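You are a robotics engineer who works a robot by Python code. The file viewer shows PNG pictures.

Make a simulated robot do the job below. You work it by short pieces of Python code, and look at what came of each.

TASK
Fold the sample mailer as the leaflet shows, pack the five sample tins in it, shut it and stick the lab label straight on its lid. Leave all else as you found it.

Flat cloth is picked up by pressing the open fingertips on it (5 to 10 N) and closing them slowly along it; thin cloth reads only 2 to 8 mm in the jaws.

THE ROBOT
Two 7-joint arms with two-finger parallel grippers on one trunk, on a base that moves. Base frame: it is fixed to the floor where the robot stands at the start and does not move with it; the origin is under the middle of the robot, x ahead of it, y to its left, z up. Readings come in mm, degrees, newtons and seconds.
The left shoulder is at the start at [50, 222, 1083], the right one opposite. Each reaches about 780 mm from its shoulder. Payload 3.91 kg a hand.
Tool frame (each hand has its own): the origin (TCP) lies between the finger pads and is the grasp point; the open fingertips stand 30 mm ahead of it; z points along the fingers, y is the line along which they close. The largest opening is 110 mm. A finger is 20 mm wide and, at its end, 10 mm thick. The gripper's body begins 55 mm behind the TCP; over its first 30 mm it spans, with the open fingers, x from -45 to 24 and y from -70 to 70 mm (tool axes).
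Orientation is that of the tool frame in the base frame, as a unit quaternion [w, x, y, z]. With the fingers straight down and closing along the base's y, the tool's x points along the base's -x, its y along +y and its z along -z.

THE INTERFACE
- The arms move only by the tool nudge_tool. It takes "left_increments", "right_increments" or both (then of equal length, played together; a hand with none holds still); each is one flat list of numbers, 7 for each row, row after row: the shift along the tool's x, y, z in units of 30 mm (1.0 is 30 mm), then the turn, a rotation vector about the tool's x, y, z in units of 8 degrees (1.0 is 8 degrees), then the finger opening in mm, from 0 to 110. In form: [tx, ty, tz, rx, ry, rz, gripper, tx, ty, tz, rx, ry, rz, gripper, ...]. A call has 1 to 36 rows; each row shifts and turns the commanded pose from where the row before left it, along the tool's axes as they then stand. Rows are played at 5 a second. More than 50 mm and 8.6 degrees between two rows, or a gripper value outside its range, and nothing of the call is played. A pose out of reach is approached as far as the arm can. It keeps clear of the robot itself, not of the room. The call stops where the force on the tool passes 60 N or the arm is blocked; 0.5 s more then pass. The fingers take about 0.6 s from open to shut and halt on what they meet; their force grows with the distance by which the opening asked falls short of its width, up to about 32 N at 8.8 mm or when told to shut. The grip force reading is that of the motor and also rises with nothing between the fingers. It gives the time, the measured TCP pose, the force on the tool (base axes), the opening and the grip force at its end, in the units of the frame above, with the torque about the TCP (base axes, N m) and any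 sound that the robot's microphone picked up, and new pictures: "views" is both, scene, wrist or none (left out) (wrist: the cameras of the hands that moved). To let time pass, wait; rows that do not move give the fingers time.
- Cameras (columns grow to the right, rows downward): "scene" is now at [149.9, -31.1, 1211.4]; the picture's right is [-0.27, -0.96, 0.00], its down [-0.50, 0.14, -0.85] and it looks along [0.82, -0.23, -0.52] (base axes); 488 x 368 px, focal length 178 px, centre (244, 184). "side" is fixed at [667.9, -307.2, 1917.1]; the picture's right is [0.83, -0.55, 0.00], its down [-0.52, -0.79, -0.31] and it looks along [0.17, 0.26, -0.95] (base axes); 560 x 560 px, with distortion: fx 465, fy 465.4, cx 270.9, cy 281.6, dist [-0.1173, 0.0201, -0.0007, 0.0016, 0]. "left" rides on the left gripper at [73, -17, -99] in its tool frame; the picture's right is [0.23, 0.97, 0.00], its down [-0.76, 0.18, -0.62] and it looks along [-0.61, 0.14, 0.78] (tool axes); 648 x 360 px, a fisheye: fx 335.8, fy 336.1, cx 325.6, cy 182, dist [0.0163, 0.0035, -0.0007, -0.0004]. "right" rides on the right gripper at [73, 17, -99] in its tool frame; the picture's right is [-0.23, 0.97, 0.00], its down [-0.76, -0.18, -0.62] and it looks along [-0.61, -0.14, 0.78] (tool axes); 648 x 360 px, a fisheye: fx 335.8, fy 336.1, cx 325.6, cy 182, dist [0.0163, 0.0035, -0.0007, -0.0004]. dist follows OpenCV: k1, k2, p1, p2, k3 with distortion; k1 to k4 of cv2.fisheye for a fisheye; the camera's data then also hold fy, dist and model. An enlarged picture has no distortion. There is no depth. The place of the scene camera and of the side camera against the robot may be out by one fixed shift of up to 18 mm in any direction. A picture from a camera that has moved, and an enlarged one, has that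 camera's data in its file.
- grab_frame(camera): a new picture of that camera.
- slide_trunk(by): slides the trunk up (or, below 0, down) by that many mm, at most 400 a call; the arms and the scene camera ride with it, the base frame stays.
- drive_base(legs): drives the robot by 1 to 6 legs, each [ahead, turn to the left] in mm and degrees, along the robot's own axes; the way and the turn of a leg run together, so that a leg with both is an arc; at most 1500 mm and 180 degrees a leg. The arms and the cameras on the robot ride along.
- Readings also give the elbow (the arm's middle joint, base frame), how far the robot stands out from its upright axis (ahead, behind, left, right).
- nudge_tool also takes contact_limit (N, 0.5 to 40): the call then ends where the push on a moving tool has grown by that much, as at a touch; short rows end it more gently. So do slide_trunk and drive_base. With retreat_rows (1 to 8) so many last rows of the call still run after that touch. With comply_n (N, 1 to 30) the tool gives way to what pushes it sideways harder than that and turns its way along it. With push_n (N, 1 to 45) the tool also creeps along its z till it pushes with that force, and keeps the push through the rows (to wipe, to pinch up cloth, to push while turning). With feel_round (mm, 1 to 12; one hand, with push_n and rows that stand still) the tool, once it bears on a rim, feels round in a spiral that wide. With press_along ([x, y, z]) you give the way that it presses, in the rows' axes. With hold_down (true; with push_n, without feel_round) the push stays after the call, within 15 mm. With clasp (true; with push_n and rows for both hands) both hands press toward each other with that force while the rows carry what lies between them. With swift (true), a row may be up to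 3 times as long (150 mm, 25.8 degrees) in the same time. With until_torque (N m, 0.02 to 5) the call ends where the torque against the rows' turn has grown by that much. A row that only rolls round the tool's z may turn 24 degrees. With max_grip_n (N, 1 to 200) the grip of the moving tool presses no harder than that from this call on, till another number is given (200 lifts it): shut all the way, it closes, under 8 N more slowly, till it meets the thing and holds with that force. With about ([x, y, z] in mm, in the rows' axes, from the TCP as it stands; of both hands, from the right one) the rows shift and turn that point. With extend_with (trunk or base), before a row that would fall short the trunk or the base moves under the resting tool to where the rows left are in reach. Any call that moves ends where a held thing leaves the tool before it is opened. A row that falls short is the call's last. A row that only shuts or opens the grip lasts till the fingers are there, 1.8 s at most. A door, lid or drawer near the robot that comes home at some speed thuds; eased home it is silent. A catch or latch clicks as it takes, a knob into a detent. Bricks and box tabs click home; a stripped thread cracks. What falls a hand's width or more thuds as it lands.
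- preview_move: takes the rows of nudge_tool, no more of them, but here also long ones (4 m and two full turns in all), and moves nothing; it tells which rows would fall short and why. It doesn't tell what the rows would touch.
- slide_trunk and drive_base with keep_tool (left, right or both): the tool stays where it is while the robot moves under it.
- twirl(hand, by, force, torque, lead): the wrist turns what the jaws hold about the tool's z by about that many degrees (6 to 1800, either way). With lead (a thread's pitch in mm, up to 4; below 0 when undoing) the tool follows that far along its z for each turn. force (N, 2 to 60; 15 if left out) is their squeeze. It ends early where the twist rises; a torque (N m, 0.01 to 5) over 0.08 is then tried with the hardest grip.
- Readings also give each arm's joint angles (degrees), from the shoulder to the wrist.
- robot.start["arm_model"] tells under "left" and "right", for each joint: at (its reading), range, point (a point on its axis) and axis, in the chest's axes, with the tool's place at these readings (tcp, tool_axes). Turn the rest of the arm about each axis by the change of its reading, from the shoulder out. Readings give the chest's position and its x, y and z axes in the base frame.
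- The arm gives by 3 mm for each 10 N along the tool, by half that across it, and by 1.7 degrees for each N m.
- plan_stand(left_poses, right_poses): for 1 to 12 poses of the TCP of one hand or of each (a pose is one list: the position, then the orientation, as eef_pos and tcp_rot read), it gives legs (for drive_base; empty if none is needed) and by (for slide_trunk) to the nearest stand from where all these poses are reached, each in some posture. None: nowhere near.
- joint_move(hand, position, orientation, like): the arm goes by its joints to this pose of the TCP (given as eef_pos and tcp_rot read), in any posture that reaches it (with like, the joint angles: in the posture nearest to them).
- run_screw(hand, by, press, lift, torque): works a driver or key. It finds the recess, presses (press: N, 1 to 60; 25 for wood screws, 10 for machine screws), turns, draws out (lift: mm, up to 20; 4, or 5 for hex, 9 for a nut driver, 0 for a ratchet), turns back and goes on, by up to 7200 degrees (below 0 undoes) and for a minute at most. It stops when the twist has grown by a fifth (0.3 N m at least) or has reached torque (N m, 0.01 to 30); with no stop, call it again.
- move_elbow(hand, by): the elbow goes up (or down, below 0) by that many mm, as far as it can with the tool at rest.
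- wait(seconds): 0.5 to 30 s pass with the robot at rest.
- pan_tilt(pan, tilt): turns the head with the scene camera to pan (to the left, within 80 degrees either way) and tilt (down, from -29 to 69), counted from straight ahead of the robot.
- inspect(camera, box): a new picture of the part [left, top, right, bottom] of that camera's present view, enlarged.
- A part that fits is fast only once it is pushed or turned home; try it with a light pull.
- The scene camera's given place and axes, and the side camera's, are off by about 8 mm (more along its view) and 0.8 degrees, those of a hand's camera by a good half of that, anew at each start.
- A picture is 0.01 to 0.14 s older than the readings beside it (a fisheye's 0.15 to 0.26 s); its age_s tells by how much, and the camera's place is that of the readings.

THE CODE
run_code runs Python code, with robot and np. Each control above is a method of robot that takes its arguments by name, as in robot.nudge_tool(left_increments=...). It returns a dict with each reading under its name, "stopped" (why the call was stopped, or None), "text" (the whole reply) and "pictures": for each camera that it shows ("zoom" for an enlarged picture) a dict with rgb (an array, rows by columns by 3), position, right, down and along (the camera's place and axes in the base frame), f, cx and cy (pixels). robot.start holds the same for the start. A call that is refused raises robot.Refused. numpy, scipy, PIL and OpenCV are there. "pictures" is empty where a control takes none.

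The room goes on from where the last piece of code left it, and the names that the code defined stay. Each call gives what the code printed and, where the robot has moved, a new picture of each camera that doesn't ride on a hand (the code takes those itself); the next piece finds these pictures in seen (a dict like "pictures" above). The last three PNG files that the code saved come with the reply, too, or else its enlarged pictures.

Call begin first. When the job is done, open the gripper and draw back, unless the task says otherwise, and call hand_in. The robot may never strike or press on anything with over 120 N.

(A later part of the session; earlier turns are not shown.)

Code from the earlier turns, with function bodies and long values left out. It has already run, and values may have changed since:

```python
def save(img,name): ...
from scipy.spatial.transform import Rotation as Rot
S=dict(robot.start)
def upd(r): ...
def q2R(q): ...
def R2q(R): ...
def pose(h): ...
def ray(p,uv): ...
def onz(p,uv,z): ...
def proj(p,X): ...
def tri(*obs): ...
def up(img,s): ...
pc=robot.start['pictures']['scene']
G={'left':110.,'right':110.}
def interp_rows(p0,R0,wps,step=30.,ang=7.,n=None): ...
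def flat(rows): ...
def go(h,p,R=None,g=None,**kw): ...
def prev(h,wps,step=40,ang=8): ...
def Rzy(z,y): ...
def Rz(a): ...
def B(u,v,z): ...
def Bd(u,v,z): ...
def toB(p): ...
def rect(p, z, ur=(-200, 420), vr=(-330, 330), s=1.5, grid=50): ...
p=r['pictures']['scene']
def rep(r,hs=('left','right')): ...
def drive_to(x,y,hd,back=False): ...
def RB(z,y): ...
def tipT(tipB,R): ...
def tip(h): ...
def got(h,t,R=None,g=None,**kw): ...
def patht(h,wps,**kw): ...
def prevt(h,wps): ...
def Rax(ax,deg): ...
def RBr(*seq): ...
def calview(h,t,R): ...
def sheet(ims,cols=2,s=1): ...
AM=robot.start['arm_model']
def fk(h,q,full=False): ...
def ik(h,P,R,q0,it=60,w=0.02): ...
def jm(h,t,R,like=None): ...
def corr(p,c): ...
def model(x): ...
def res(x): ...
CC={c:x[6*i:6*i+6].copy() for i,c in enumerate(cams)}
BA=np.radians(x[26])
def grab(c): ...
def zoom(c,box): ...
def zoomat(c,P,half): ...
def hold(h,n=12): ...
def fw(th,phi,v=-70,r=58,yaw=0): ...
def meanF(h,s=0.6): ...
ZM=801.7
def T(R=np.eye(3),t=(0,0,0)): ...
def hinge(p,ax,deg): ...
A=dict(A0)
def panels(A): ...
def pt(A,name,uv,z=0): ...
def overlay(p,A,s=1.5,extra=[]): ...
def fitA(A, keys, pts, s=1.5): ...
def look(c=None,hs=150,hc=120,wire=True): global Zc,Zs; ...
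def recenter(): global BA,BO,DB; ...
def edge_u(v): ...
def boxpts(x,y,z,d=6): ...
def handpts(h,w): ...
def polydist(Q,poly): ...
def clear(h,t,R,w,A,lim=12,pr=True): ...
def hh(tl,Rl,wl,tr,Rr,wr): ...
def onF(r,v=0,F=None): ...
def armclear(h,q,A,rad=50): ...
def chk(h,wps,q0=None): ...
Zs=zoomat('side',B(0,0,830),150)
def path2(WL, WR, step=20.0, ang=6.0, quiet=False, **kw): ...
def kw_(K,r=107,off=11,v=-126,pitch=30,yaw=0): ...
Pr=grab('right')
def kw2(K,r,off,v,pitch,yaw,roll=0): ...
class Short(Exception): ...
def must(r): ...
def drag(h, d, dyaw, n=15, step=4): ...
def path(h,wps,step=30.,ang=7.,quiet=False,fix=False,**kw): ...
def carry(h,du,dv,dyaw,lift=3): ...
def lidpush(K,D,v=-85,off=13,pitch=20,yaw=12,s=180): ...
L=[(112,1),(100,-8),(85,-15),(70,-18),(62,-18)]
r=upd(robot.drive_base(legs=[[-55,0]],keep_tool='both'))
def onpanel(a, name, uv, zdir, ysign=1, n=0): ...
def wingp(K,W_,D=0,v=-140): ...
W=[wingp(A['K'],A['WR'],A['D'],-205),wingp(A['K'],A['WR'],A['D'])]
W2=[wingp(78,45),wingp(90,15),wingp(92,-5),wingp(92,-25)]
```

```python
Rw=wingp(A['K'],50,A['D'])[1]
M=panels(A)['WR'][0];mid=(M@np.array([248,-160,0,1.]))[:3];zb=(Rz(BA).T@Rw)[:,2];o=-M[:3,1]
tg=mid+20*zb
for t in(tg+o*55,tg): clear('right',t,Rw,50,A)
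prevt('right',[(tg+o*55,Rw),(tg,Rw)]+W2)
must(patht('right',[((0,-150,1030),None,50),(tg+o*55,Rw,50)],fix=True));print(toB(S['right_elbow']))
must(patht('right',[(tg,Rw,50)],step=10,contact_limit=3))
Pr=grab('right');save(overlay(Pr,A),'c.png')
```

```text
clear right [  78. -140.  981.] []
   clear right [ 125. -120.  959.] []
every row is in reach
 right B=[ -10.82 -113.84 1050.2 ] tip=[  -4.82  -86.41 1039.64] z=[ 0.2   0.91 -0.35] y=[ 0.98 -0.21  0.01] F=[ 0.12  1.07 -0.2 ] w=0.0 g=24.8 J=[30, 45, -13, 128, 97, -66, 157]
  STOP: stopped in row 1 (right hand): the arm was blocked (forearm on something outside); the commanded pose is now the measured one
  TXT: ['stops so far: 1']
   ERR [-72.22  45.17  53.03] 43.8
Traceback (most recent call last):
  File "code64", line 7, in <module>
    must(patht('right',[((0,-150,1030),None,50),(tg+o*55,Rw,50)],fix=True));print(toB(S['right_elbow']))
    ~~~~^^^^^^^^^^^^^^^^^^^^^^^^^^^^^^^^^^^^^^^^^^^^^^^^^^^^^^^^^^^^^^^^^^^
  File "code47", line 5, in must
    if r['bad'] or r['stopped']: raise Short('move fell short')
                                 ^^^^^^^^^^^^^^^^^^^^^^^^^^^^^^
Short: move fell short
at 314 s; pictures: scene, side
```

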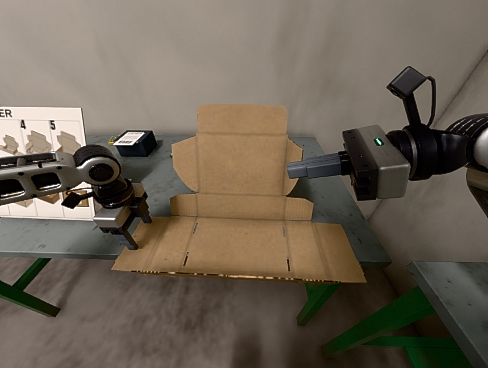

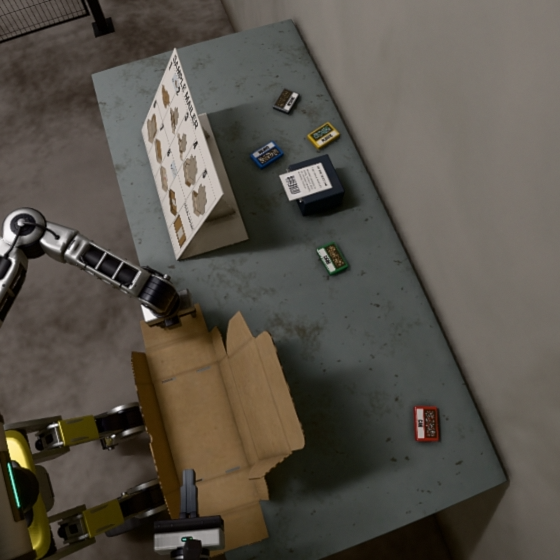

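```python
G['right']=0
print(S['right_elbow'],toB(S['right_elbow']))
r=upd(robot.pan_tilt(pan=-75,tilt=45));pe=corr(r['pictures']['scene'],CC['scene']);save(up(pe['rgb'],2),'a.png');print(r['text'])
```

```text
[219.5, -581.2, 937.2] [-206.9  -450.38  937.2 ]
t: 315.9
left_eef_pos: [626.1, 39.0, 832.2]
left_tcp_rot: [-0.001, 0.789, 0.615, 0.003]
left_ft_force: [1.1, 0.4, 3.8]
left_wrist_torque: [0.07, 0.07, -0.01]
left_width: 69.3
left_grip_force: 0.0
left_joint angles: [81.8, 55.9, -96.3, 102.8, 82.3, -78.5, -44.0]
left_elbow: [471.3, 271.0, 1083.5]
right_eef_pos: [497.4, -308.4, 1050.4]
right_tcp_rot: [-0.295, 0.701, 0.429, 0.488]
right_ft_force: [0.6, 0.7, -0.3]
right_wrist_torque: [0.01, 0.02, 0.0]
right_width: 0.0
right_grip_force: 25.3
right_joint angles: [29.5, 45.1, -13.1, 128.1, 96.9, -65.9, 157.3]
right_elbow: [219.5, -581.2, 937.2]
trunk travel left (down, up): [-354.0, 129.0]
robot x, y, heading: [143.1, -123.1, -12.3]
stands out: [492.0, 293.0, 522.0, 504.0]
chest position: [145.6, -125.0, 1111.8]
chest axes: [[0.9771, -0.213, 0.0002], [0.213, 0.9771, 0.0001], [-0.0002, 0.0, 1.0]]
head pan, tilt: [-75.0, 45.0]
stops so far: 1
at 316 s; pictures: scene, side, a.png
```

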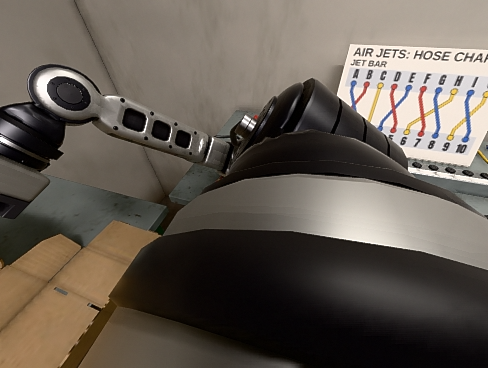

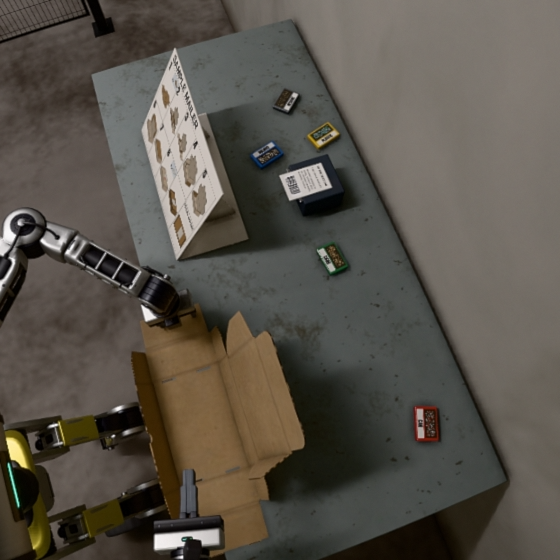

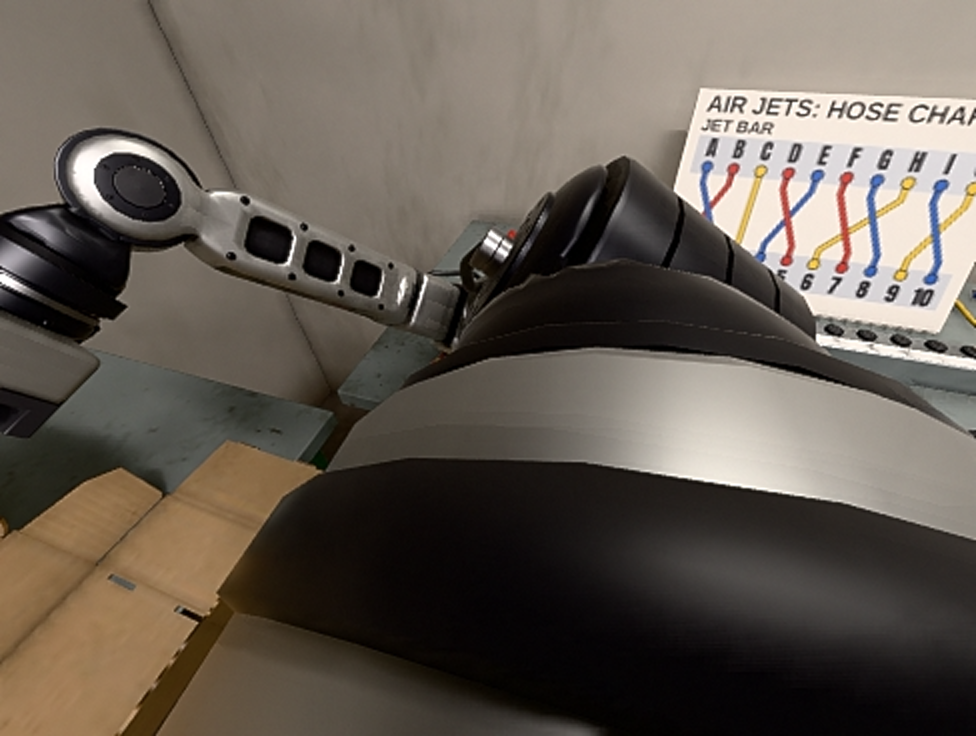

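```python
print(tri((corr(pc,CC['scene']),(392,222)),(pe,(338/2,392/2)),(corr(p,CC['scene']),(862/2,240/2))))
r=upd(robot.move_elbow(hand='right',by=140));rep(r,('right',));print(S['right_elbow'])
r=upd(robot.pan_tilt(pan=-60,tilt=40));pe2=corr(r['pictures']['scene'],CC['scene']);save(up(pe2['rgb'],2),'a.png')
```

```text
(array([ 393.06, -540.6 ,  850.29]), [3.9, 0.6, 3.6])
 right B=[ -11.07 -113.7  1050.3 ] tip=[  -5.05  -86.24 1039.82] z=[ 0.2   0.92 -0.35] y=[ 0.98 -0.21  0.  ] F=[-0.88  0.17 -0.1 ] w=0.0 g=24.5 J=[67, 71, -63, 128, 121, -35, 144]
  TXT: ['stops so far: 1']
[191.7, -644.7, 1073.7]
at 319 s; pictures: scene, side, a.png
```

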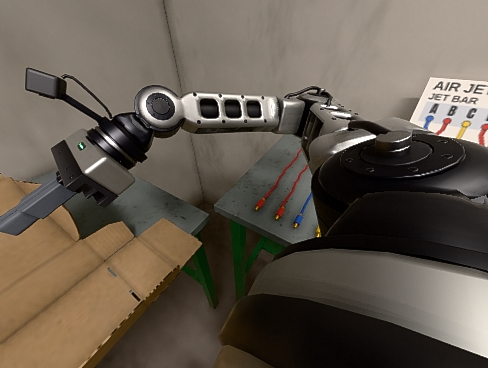

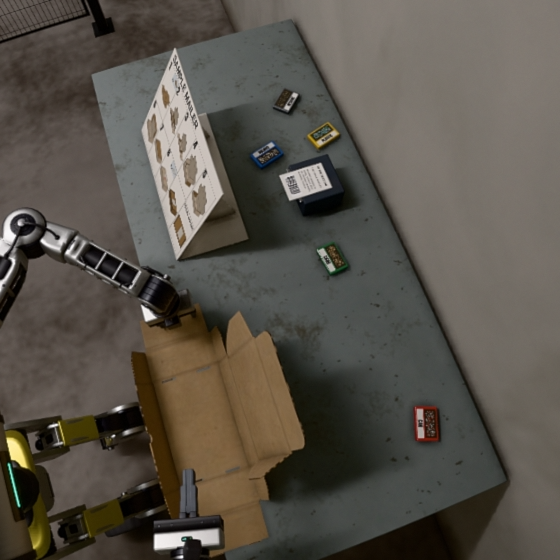

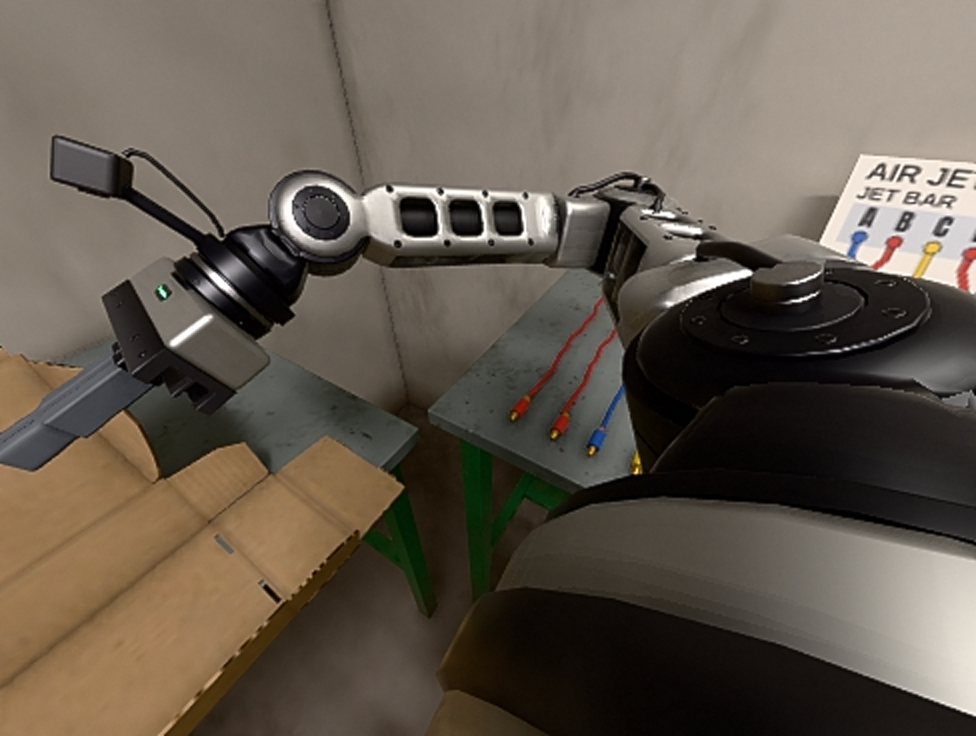

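```python
pcc=corr(pc,CC['scene'])
print('start',onz(pcc,[(450,253),(476,275)],857),'now',onz(pe2,[(512/2,417/2),(553/2,438/2)],857))
upd(robot.pan_tilt(pan=0,tilt=42))
r=upd(robot.slide_trunk(by=75,keep_tool='both'));rep(r);print(toB(S['chest position']),toB(S['right_elbow']))
def guard(h,wps):
    # follow the tip path with least joint motion; report joint margins and elbow
    q=np.array(S[h+'_joint angles'],float);rg=np.array(AM[h]['range']);p0,R0=pose(h);worst=np.full(7,999.);ez=9999
    for w in wps:
        P,R=tipT(w[0],w[1]),w[1];rv=Rot.from_matrix(R0.T@R).as_rotvec();n=int(max(np.linalg.norm(P-p0)/25,np.linalg.norm(rv)/0.15))+1
        for i in range(1,n+1):
            q,e,a,pts=ik(h,p0+(P-p0)*i/n,R0@Rot.from_rotvec(rv*i/n).as_matrix(),q,it=7)
            worst=np.minimum(worst,np.minimum(q-rg[:,0],rg[:,1]-q));ez=min(ez,pts[3][2])
        p0,R0=P,R;print('  ',np.round(w[0]),np.round(q).astype(int),'e',round(e),'elb',np.round(toB(pts[3])))
    print('   margins',np.round(worst).astype(int),'min elbow z',round(ez))
Rf=Rax([0,0,1],180)
Rnow=pose('right')[1]
Wa=[((-5,-130,1040),Rnow@Rax([0,0,1],s)) for s in(-60,-120)]+[((20,-145,1020),Rw@Rf),(tg+o*55,Rw@Rf),(tg,Rw@Rf)]
W2=[(t,R@Rf) for t,R in [wingp(A['K'],A['WR'],A['D']),wingp(78,45),wingp(90,15),wingp(92,-5),wingp(92,-25)]]
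guard('right',Wa+W2)
for w in Wa: clear('right',*w,50,A)
clear('right',*W2[-1],3,dict(A,K=92,WR=-25))
```

```text
start [[ 279.45 -560.74  857.  ]
 [ 229.11 -547.16  857.  ]] now [[ 277.27 -558.29  857.  ]
 [ 219.53 -539.4   857.  ]]
 left B=[ 21.29 255.04 832.1 ] tip=[ 21.35 255.22 802.1 ] z=[ 0.    0.01 -1.  ] y=[1.   0.02 0.  ] F=[0.07 1.26 4.1 ] w=69.6 g=0.1 J=[74, 52, -100, 97, 77, -70, -44]
 right B=[ -10.57 -115.53 1050.1 ] tip=[  -4.58  -88.08 1039.58] z=[ 0.2   0.91 -0.35] y=[ 0.98 -0.21  0.  ] F=[-0.78  0.2  -1.  ] w=0.0 g=24.7 J=[56, 71, -67, 126, 121, -28, 130]
  TXT: ['stops so far: 1']
[-399.06  -29.59 1184.3 ] [-221.56 -520.65 1127.6 ]
   [  -5 -130 1040] [ 42  77 -51 125 132 -35  59] e 0 elb [-257. -531. 1130.]
   [  -5 -130 1040] [ 34  75 -42 125 128 -37   2] e 0 elb [-260. -529. 1117.]
   [  20 -145 1020] [ 42  76 -51 140  56 -38  44] e 0 elb [-254. -530. 1128.]
   [  78. -140.  981.] [ 43  66 -55 125  58 -36  34] e 0 elb [-221. -508. 1092.]
   [ 125. -120.  959.] [ 46  56 -58 114  58 -37  29] e 0 elb [-186. -478. 1066.]
   [ 132. -125.  966.] [ 46  48 -56 120  32 -60  54] e 0 elb [-167. -450. 1045.]
   [ 101. -133.  971.] [ 43  65 -62 119  48 -19  28] e 0 elb [-219. -505. 1086.]
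   [  76. -139.  971.] [ 34  60 -48 101 138 -40 -81] e 0 elb [-224. -494. 1059.]
   [  79. -140.  971.] [ 45  49 -50  81 138 -70 -89] e 0 elb [-173. -456. 1047.]
   [  87. -138.  971.] [ 58  34 -56  53 135 -98 -98] e 0 elb [-106. -389. 1059.]
   margins [99 57 51  4 25 17 52] min elbow z 1045
   clear right [  -5 -130 1040] []
   clear right [  -5 -130 1040] []
   clear right [  20 -145 1020] []
   clear right [  78. -140.  981.] []
   clear right [ 125. -120.  959.] []
   clear right [  87. -138.  971.] [('fing', 'WR', 0)]
at 322 s; pictures: scene, side
```

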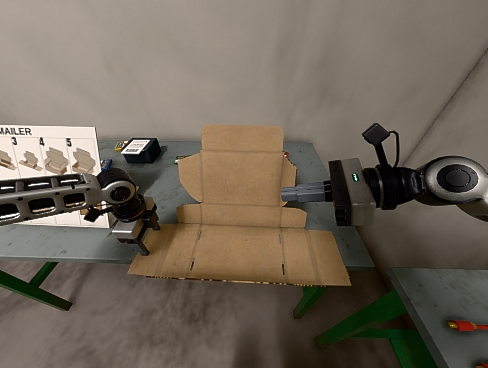

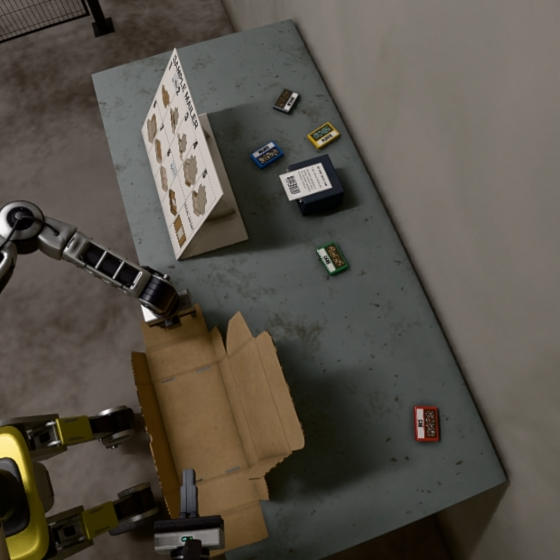

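```python
def rep(r,hs=('left','right')):
    for h in hs:
        p,R=pose(h); Rb=Rz(BA).T@R
        print(f" {h} tip={np.round(toB(p+30*R[:,2]),1)} z={Rb[:,2]} y={Rb[:,1]} F={np.round(np.array(S[h+'_ft_force'])@Rz(BA),1)} w={S[h+'_width']} g={S[h+'_grip_force']} J={np.round(S[h+'_joint angles']).astype(int).tolist()} elb={np.round(toB(S[h+'_elbow']))}")
    if r.get('stopped'): print('  STOP:',r.get('stopped')[:130])
    l=[x for x in r['text'].split('\n') if not any(x.startswith(k) for k in robot.start) and not any(k in x for k in('joints allow','still pressing','mean force','stops so far: 1'))]
    if l: print('  TXT:',l)
hold('left',30)
must(patht('right',[(*Wa[0],50),(*Wa[1],50)]))
must(patht('right',[((55,-160,1010),Rw@Rf,50),(*Wa[3],50)],fix=True))
must(patht('right',[(*Wa[4],50)],step=10,contact_limit=3))
Pr=grab('right');save(overlay(Pr,A),'c.png')
```

```text
left tip=[ 21.3 255.2 801.9] z=[ 0.    0.01 -1.  ] y=[1.   0.02 0.  ] F=[-6.4  3.8 29.3] w=69.6 g=0.0 J=[74, 52, -100, 96, 77, -70, -45] elb=[-181.  428. 1125.]
 right tip=[  -5.5 -130.7 1039.8] z=[ 0.2   0.92 -0.35] y=[-0.43  0.4   0.81] F=[ 0.2  0.1 -0.2] w=50.6 g=0.1 J=[32, 73, -40, 124, 126, -38, 2] elb=[-259. -525. 1110.]
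 right tip=[  77.4 -140.2  980.9] z=[ 0.57  0.62 -0.54] y=[-0.58  0.77  0.28] F=[-0.4 -0.3  0.8] w=50.6 g=0.2 J=[42, 64, -54, 125, 57, -37, 34] elb=[-222. -507. 1087.]
 right tip=[ 127.5 -117.8  959.9] z=[ 0.58  0.62 -0.53] y=[-0.58  0.77  0.27] F=[-0.  -0.3 -0.3] w=50.6 g=0.1 J=[45, 54, -56, 113, 57, -37, 28] elb=[-185. -472. 1060.]
at 332 s; pictures: scene, side, c.png
```

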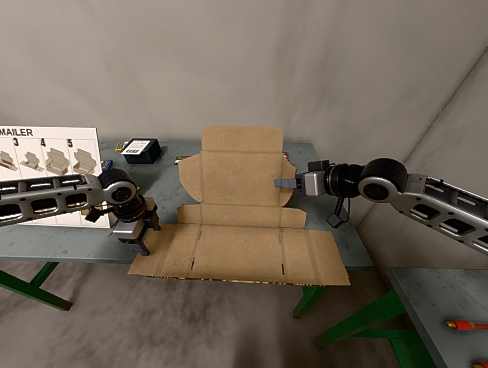

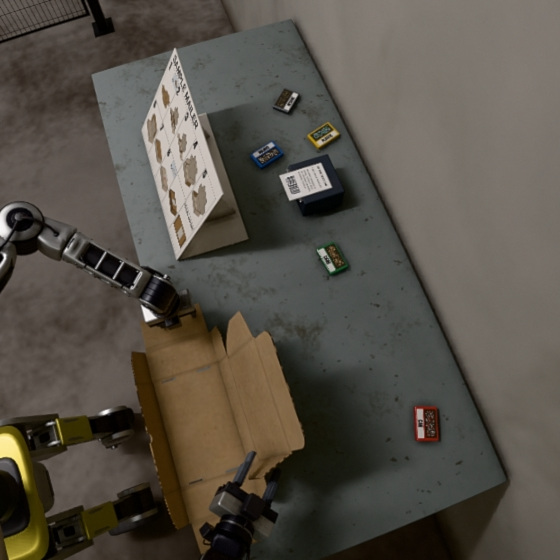

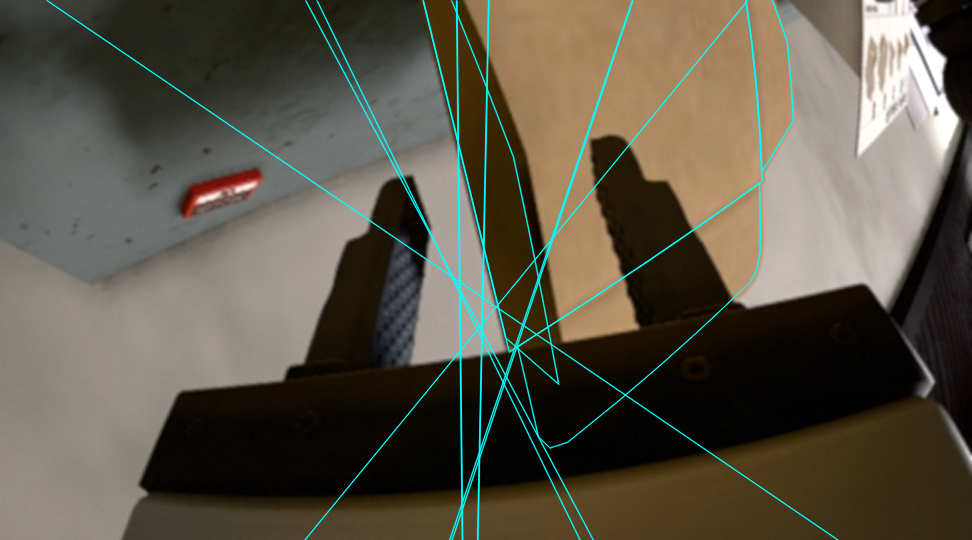

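```python
def wp(K,W_,D=0,v=-140):
    t,R=wingp(K,W_,D,v);return t,R@Rf
must(patht('right',[(*wp(A['K'],50,A['D']),25),(*wp(A['K'],50,A['D']),0,2)],step=5))
for K,W_ in((78,35),(90,15),(92,-5),(92,-22)):
    must(patht('right',[(*wp(K,W_),0)],step=6,ang=3,quiet=True));print(K,W_,meanF('right'),S['right_wrist_torque'],round(toB(S['right_elbow'])[2]))
A.update(K=92,D=0,WR=-22)
look(c=(40,0,900),hc=130)
```

```text
right tip=[ 134.7 -132.2  964.9] z=[ 0.57  0.62 -0.53] y=[-0.58  0.77  0.27] F=[ 0.7 -2.   1.7] w=2.2 g=31.8 J=[46, 56, -56, 111, 63, -37, 23] elb=[-185. -476. 1069.]
78 35 [ 0.42 -4.11  2.03] [-0.04, -0.09, -0.18] 1071
90 15 [ 0.74 -6.46  2.49] [-0.26, -0.07, -0.17] 1034
92 -5 [ 0.98 -7.63  3.  ] [-0.43, 0.02, -0.08] 1027
92 -22 [ 1.05 -8.43  3.28] [-0.36, -0.03, 0.03] 1043
at 343 s; pictures: scene, side, a.png, b.png
```

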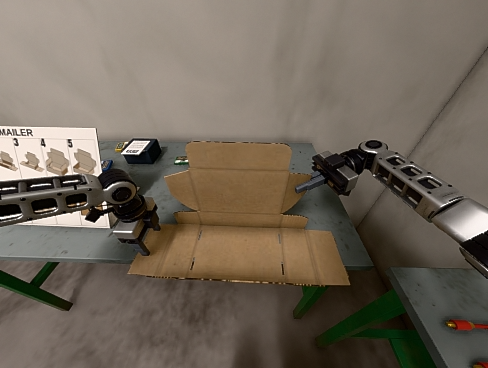

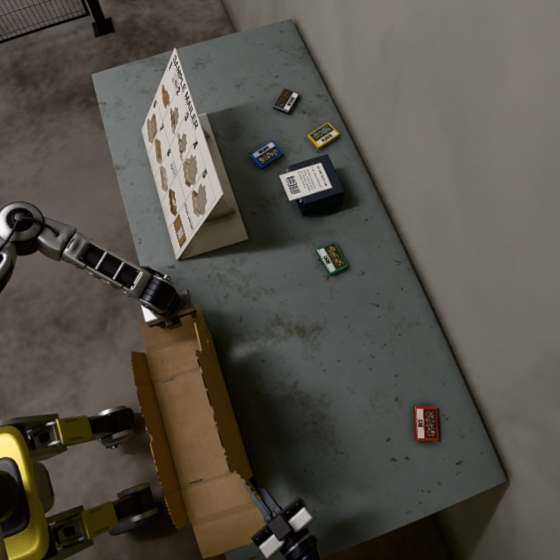

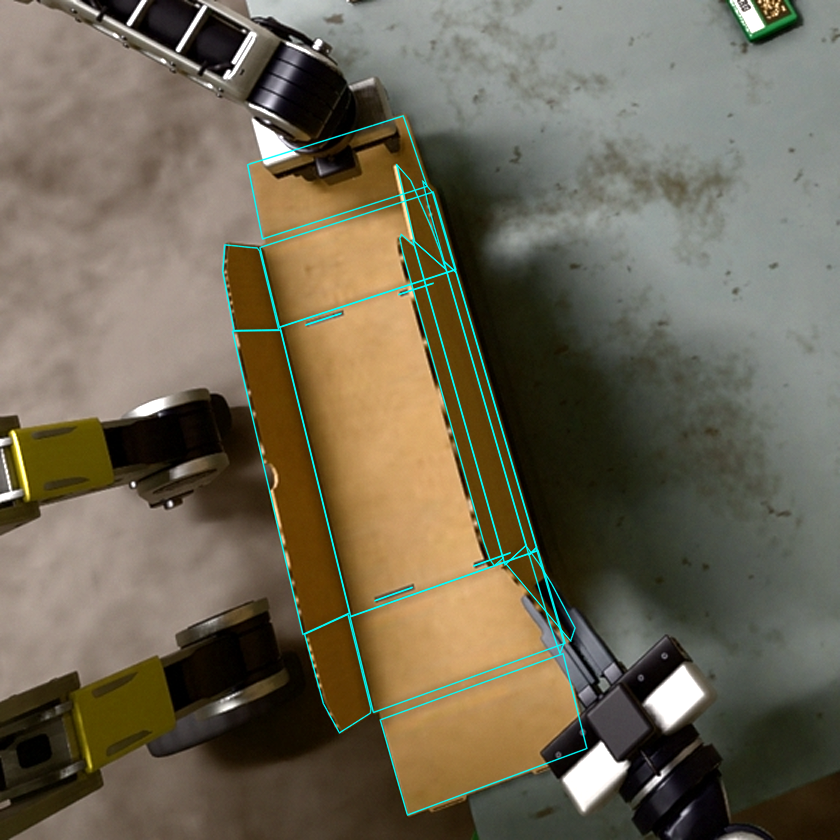

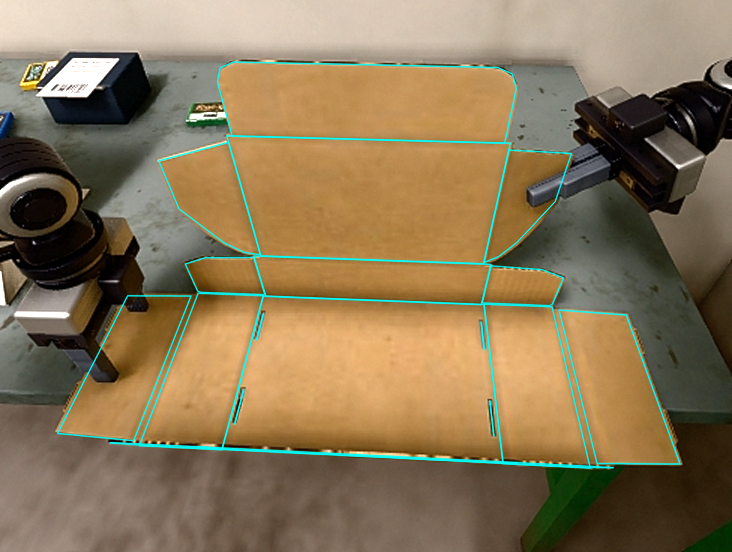

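```python
must(patht('right',[(*wp(92,-22),14,2),(*wp(90,-5),40),(*wp(88,0,0,-205),50)],step=8,ang=4))
A.update(K=86,WR=3)
look(c=(40,0,900),hc=130)
```

```text
right tip=[  87.3 -200.4  969.3] z=[-0.01  0.97 -0.24] y=[-1.   -0.01  0.04] F=[ 0.5 -0.2  0.9] w=49.4 g=0.1 J=[38, 50, -38, 75, 134, -78, -86] elb=[-194. -460. 1039.]
at 347 s; pictures: scene, side, a.png, b.png
```

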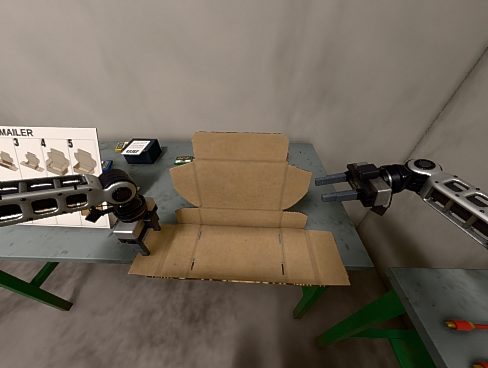

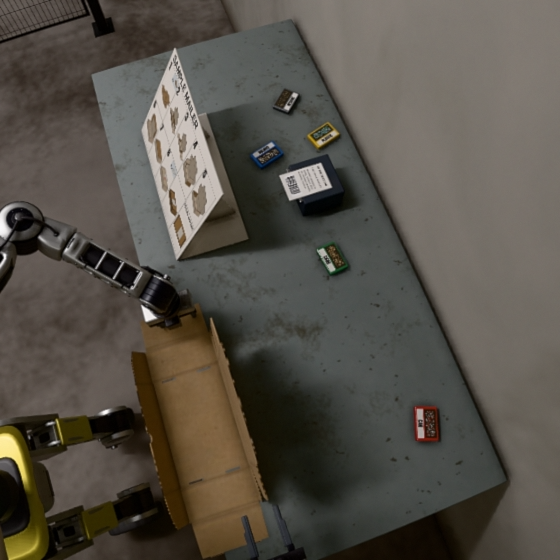

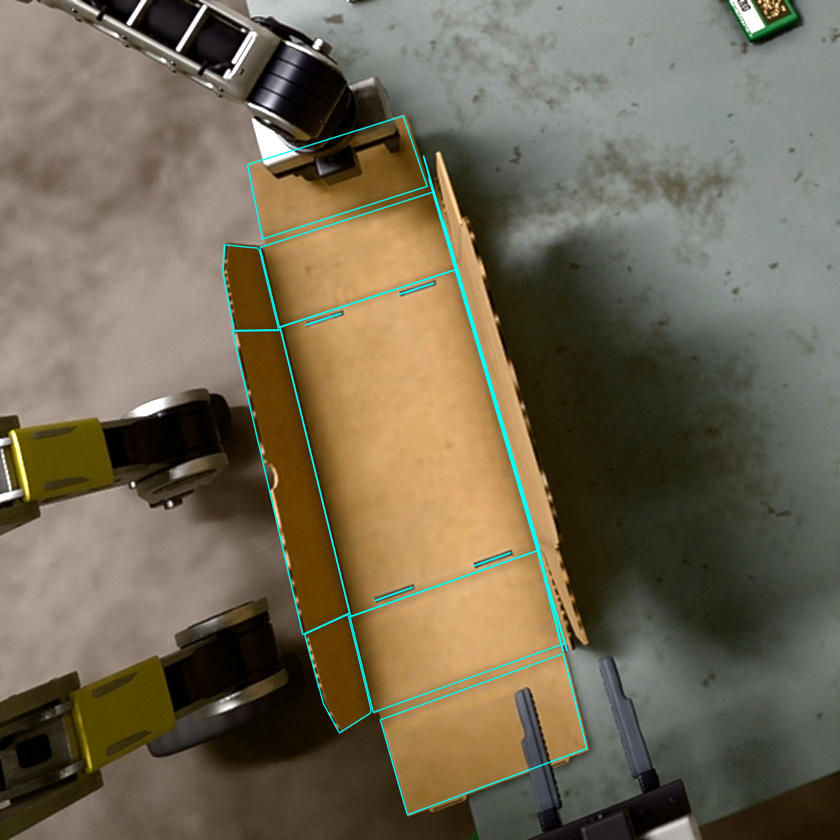

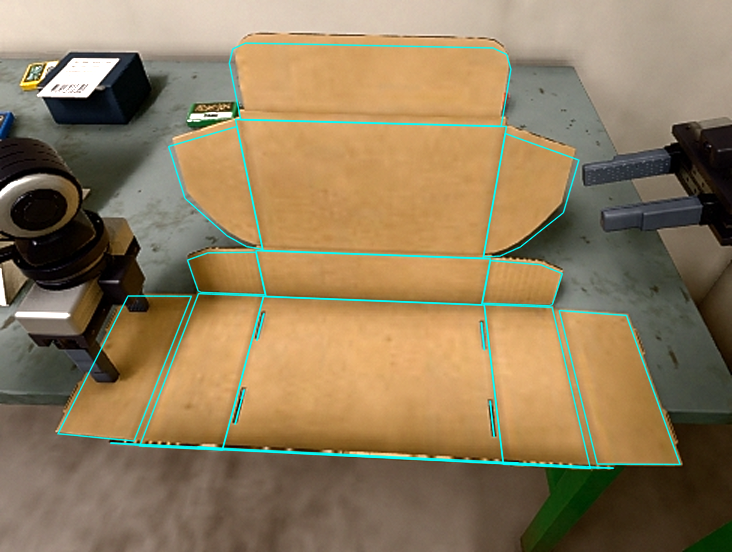

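```python
A.update(K=82,WR=-2)
RVt=RBr(('z',20))
def fpush(F,v=35):
    f=np.radians(F)
    if F<=90: return np.array([-82.5-75*np.cos(f)-14,v,ZM+75*np.sin(f)-20])
    return np.array([-82.5-55*np.cos(f)-14,v,ZM+55*np.sin(f)+1])
W=[((20,-215,975),RB([0.1,0.7,-0.7],[-0.8,0.5,0.3])),((-70,-120,940),RBr(('z',40),('u',15))),((-130,35,910),RVt),(fpush(70)+[-8,0,0],RVt)]
guard('right',W+[(fpush(F),RVt) for F in(90,120)])
for w in W: clear('right',*w,0,A)
print(hh(tip('left'),pose('left')[1],70,fpush(120),RVt,0))
```

```text
[  20 -215  975] [ 44  73 -48 111 113 -62 -25] e 0 elb [-245. -526. 1123.]
   [ -70 -120  940] [ 59  48 -64 130  78 -90  40] e 0 elb [-142. -449. 1086.]
   [-130   35  910] [  63    4  -80  112   67 -107   85] e 0 elb [ -74. -238. 1054.]
   [-130.   35.  852.] [  58    6  -86  109   60 -100   82] e 0 elb [ -86. -247. 1032.]
   [-96.  35. 857.] [ 60   7 -84 104  62 -99  77] e 0 elb [ -80. -251. 1042.]
   [-69.  35. 850.] [ 61   7 -83  99  62 -97  72] e 0 elb [ -78. -253. 1046.]
   margins [102  27  61  14  31   8  87] min elbow z 1032
   clear right [  20 -215  975] []
   clear right [ -70 -120  940] []
   clear right [-130   35  910] []
   clear right [-130.   35.  852.] [('fing', 'F', 6)]
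94
at 347 s; pictures: none, as the robot has not moved
```

```python
RVt=RBr(('u',22))
W=[((20,-215,975),RB([0.1,0.7,-0.7],[-0.8,0.5,0.3])),((-70,-120,940),RBr(('z',40),('u',25))),((-130,35,905),RVt),(fpush(70)+[-8,0,0],RVt)]
guard('right',W+[(fpush(F),RVt) for F in(90,120)])
must(patht('right',[(*w,0) for w in W[:3]],fix=True))
must(patht('right',[(*W[3],0)],step=10,contact_limit=3,quiet=True))
for F in(80,90,105,120):
    must(patht('right',[(fpush(F),RVt,0)],step=5,quiet=True));print(F,meanF('right'))
A.update(F=120)
look(c=(-30,0,850),hs=130,hc=130)
```

```text
[  20 -215  975] [ 44  73 -48 111 113 -62 -25] e 0 elb [-245. -526. 1123.]
   [ -70 -120  940] [ 54  55 -61 132  82 -78  32] e 0 elb [-174. -477. 1087.]
   [-130   35  905] [ 51  19 -73 126  57 -90  98] e 0 elb [-109. -319. 1012.]
   [-130.   35.  852.] [ 46  21 -78 122  50 -83  94] e 0 elb [-127. -329.  994.]
   [-96.  35. 857.] [ 49  21 -75 117  55 -82  89] e 0 elb [-119. -330. 1004.]
   [-69.  35. 850.] [ 50  21 -74 111  57 -80  84] e 0 elb [-115. -329. 1008.]
   margins [102  42  69  11  31  25  74] min elbow z 994
 right tip=[-129.4   36.4  906.1] z=[-0.    0.38 -0.93] y=[-0.01  0.93  0.38] F=[ 1.3 -0.3 -0.1] w=0.0 g=23.2 J=[50, 19, -72, 126, 57, -90, 97] elb=[-111. -316. 1008.]
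80 [-0.91 -0.16  0.1 ]
90 [-0.89 -0.04  0.03]
105 [-2.69  0.02  0.21]
120 [-3.26  0.84  2.82]
at 361 s; pictures: scene, side, a.png, b.png
```

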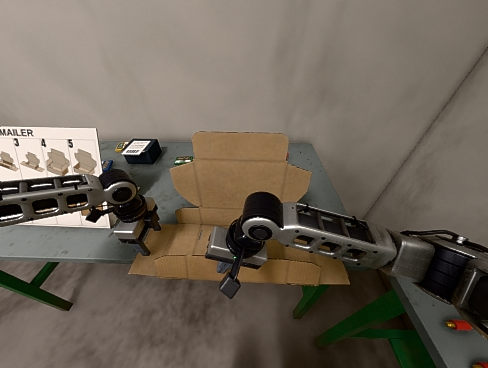

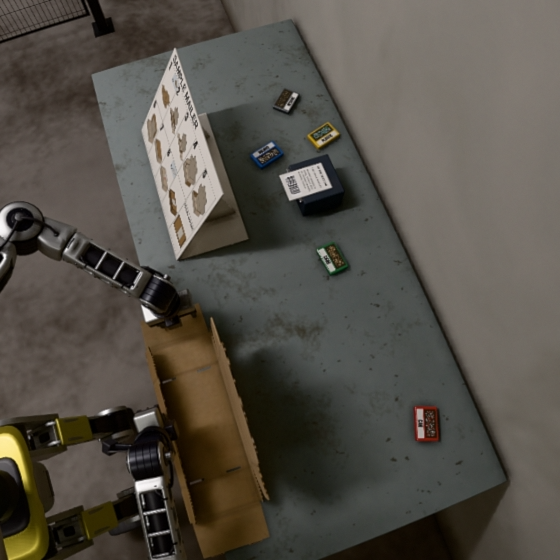

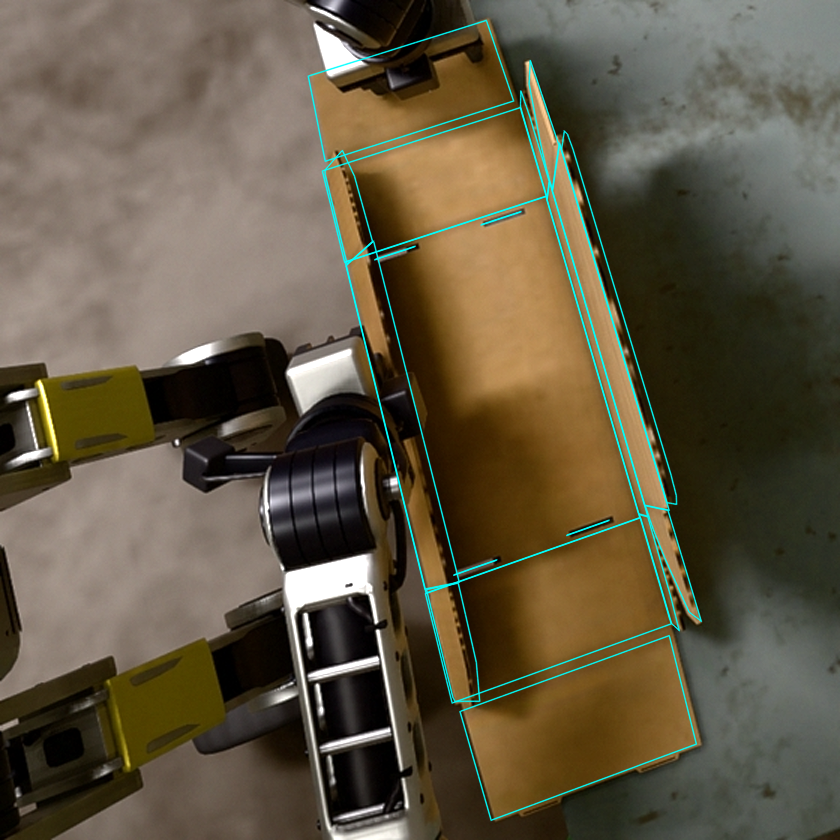

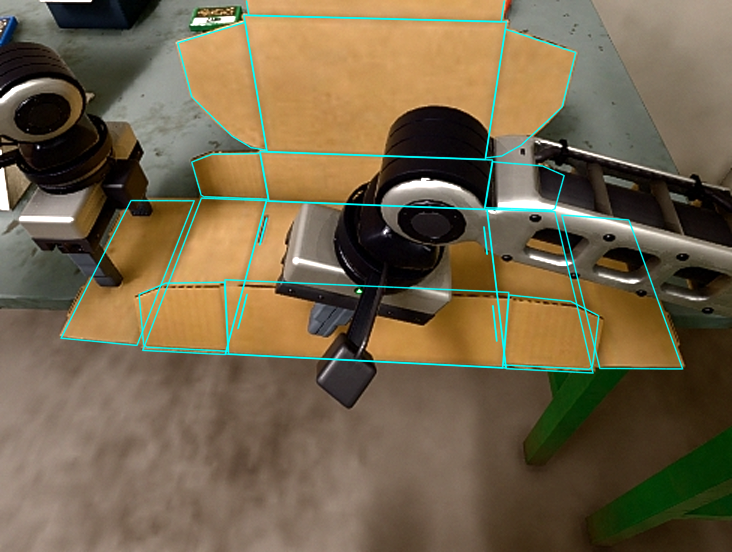

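```python
must(patht('right',[(fpush(130),RVt,0)],step=4,quiet=True));print(meanF('right',1.5))
must(patht('right',[(fpush(110),RVt,0),(fpush(90),RVt,0),(fpush(72),RVt,0)],step=3,quiet=True))
must(patht('right',[((-130,0,900),RVt,0),((-125,-120,920),RVt,0)],quiet=True))
A.update(F=92)
look(c=(-30,0,850),hs=130,hc=130)
```

```text
[-2.82  1.32  4.85]
at 370 s; pictures: scene, side, a.png, b.png
```

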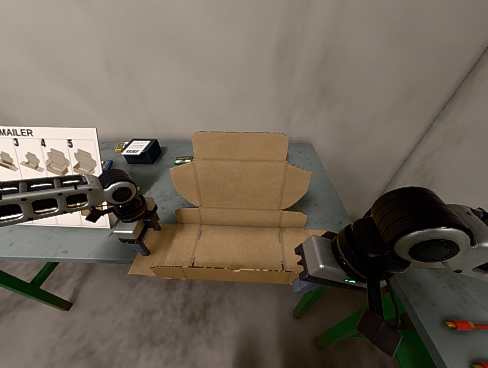

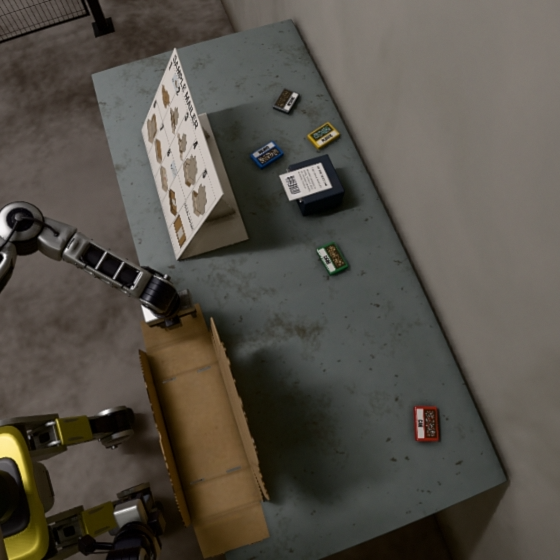

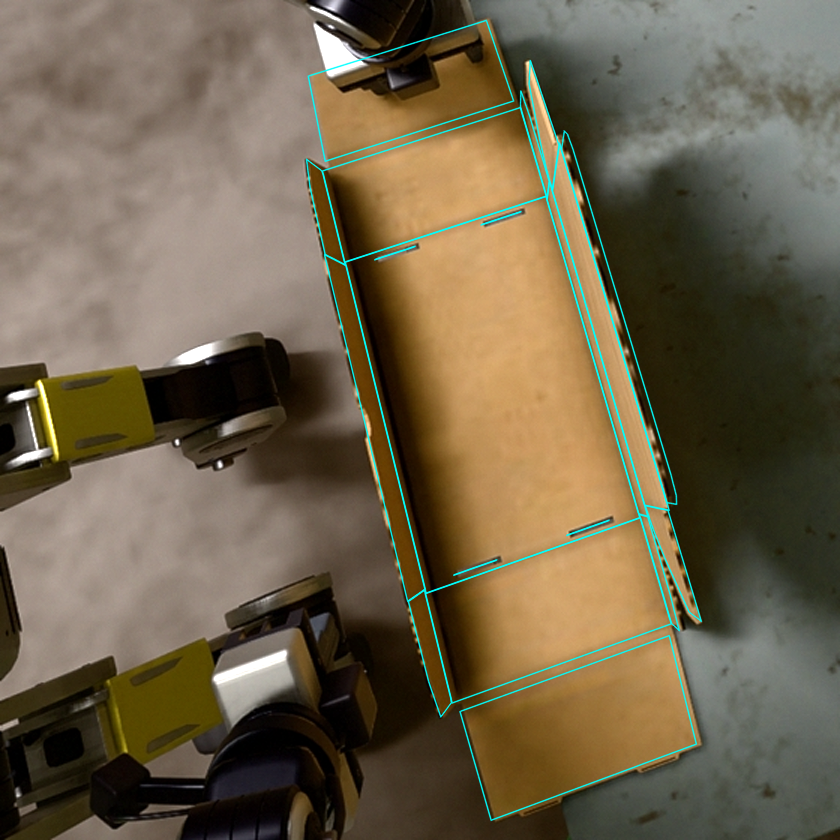

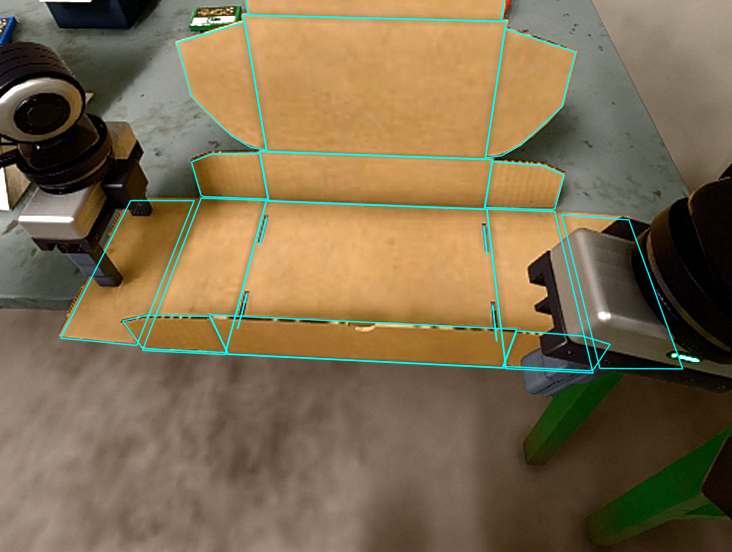

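```python
def earpt(name,phi,h=28,r=56,off=14):
    su=-1 if name[0]=='F' else 1; sv=1 if name[1]=='L' else -1
    return pt(dict(A,**{name:phi}),name,(su*(82.5+h),sv*(123.5+r)),-off)
RE=RBr(('u',12))
W=[((-120,-180,900),RE),(earpt('FR',-12),RE)]+[(earpt('FR',f),RE) for f in(20,45,70,95,118)]
guard('right',W)
must(patht('right',[(*W[0],0)],quiet=True,fix=True))
must(patht('right',[(*W[1],0)],step=10,contact_limit=3,quiet=True))
for f in(15,30,45,60,75,90,105,118):
    must(patht('right',[(earpt('FR',f),RE,0)],step=5,quiet=True))
    if f%45==0 or f>110: print(f,meanF('right'))
A.update(FR=118);Zc=zoomat('scene',B(-40,-110,840),70);save(overlay(Zc,A),'c.png')
must(patht('right',[(earpt('FR',f),RE,0) for f in(105,90,75,65)],step=5,quiet=True))
must(patht('right',[(tip('right')+[0,-30,20],RE,0),((-20,-250,900),RBr(('u',40)),0)],quiet=True))
A.update(FR=88)
look(c=(0,-100,850),hs=90,hc=90)
```

```text
[-120 -180  900] [ 46  62 -62 141  71 -86  76] e 0 elb [-209. -499. 1086.]
   [-107. -175.  831.] [ 39  59 -68 132  60 -78  71] e 0 elb [-214. -489. 1059.]
   [ -76. -181.  829.] [ 41  57 -67 126  64 -78  66] e 0 elb [-205. -484. 1060.]
   [ -52. -173.  829.] [ 43  54 -66 121  65 -79  64] e 0 elb [-191. -471. 1054.]
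   [ -34. -156.  828.] [ 45  49 -66 117  65 -81  64] e 0 elb [-174. -454. 1045.]
   [ -25. -133.  828.] [ 47  44 -67 114  64 -82  65] e 0 elb [-159. -434. 1037.]
   [ -26. -110.  828.] [ 47  40 -68 112  62 -84  68] e 0 elb [-149. -416. 1030.]
   margins [105  63  79   2  92  29  93] min elbow z 1030
45 [-0.81 -1.28 -0.34]
90 [-0.28 -0.78 -0.11]
118 [-0.33 -1.39 -0.28]
at 391 s; pictures: scene, side, c.png, a.png, b.png
```

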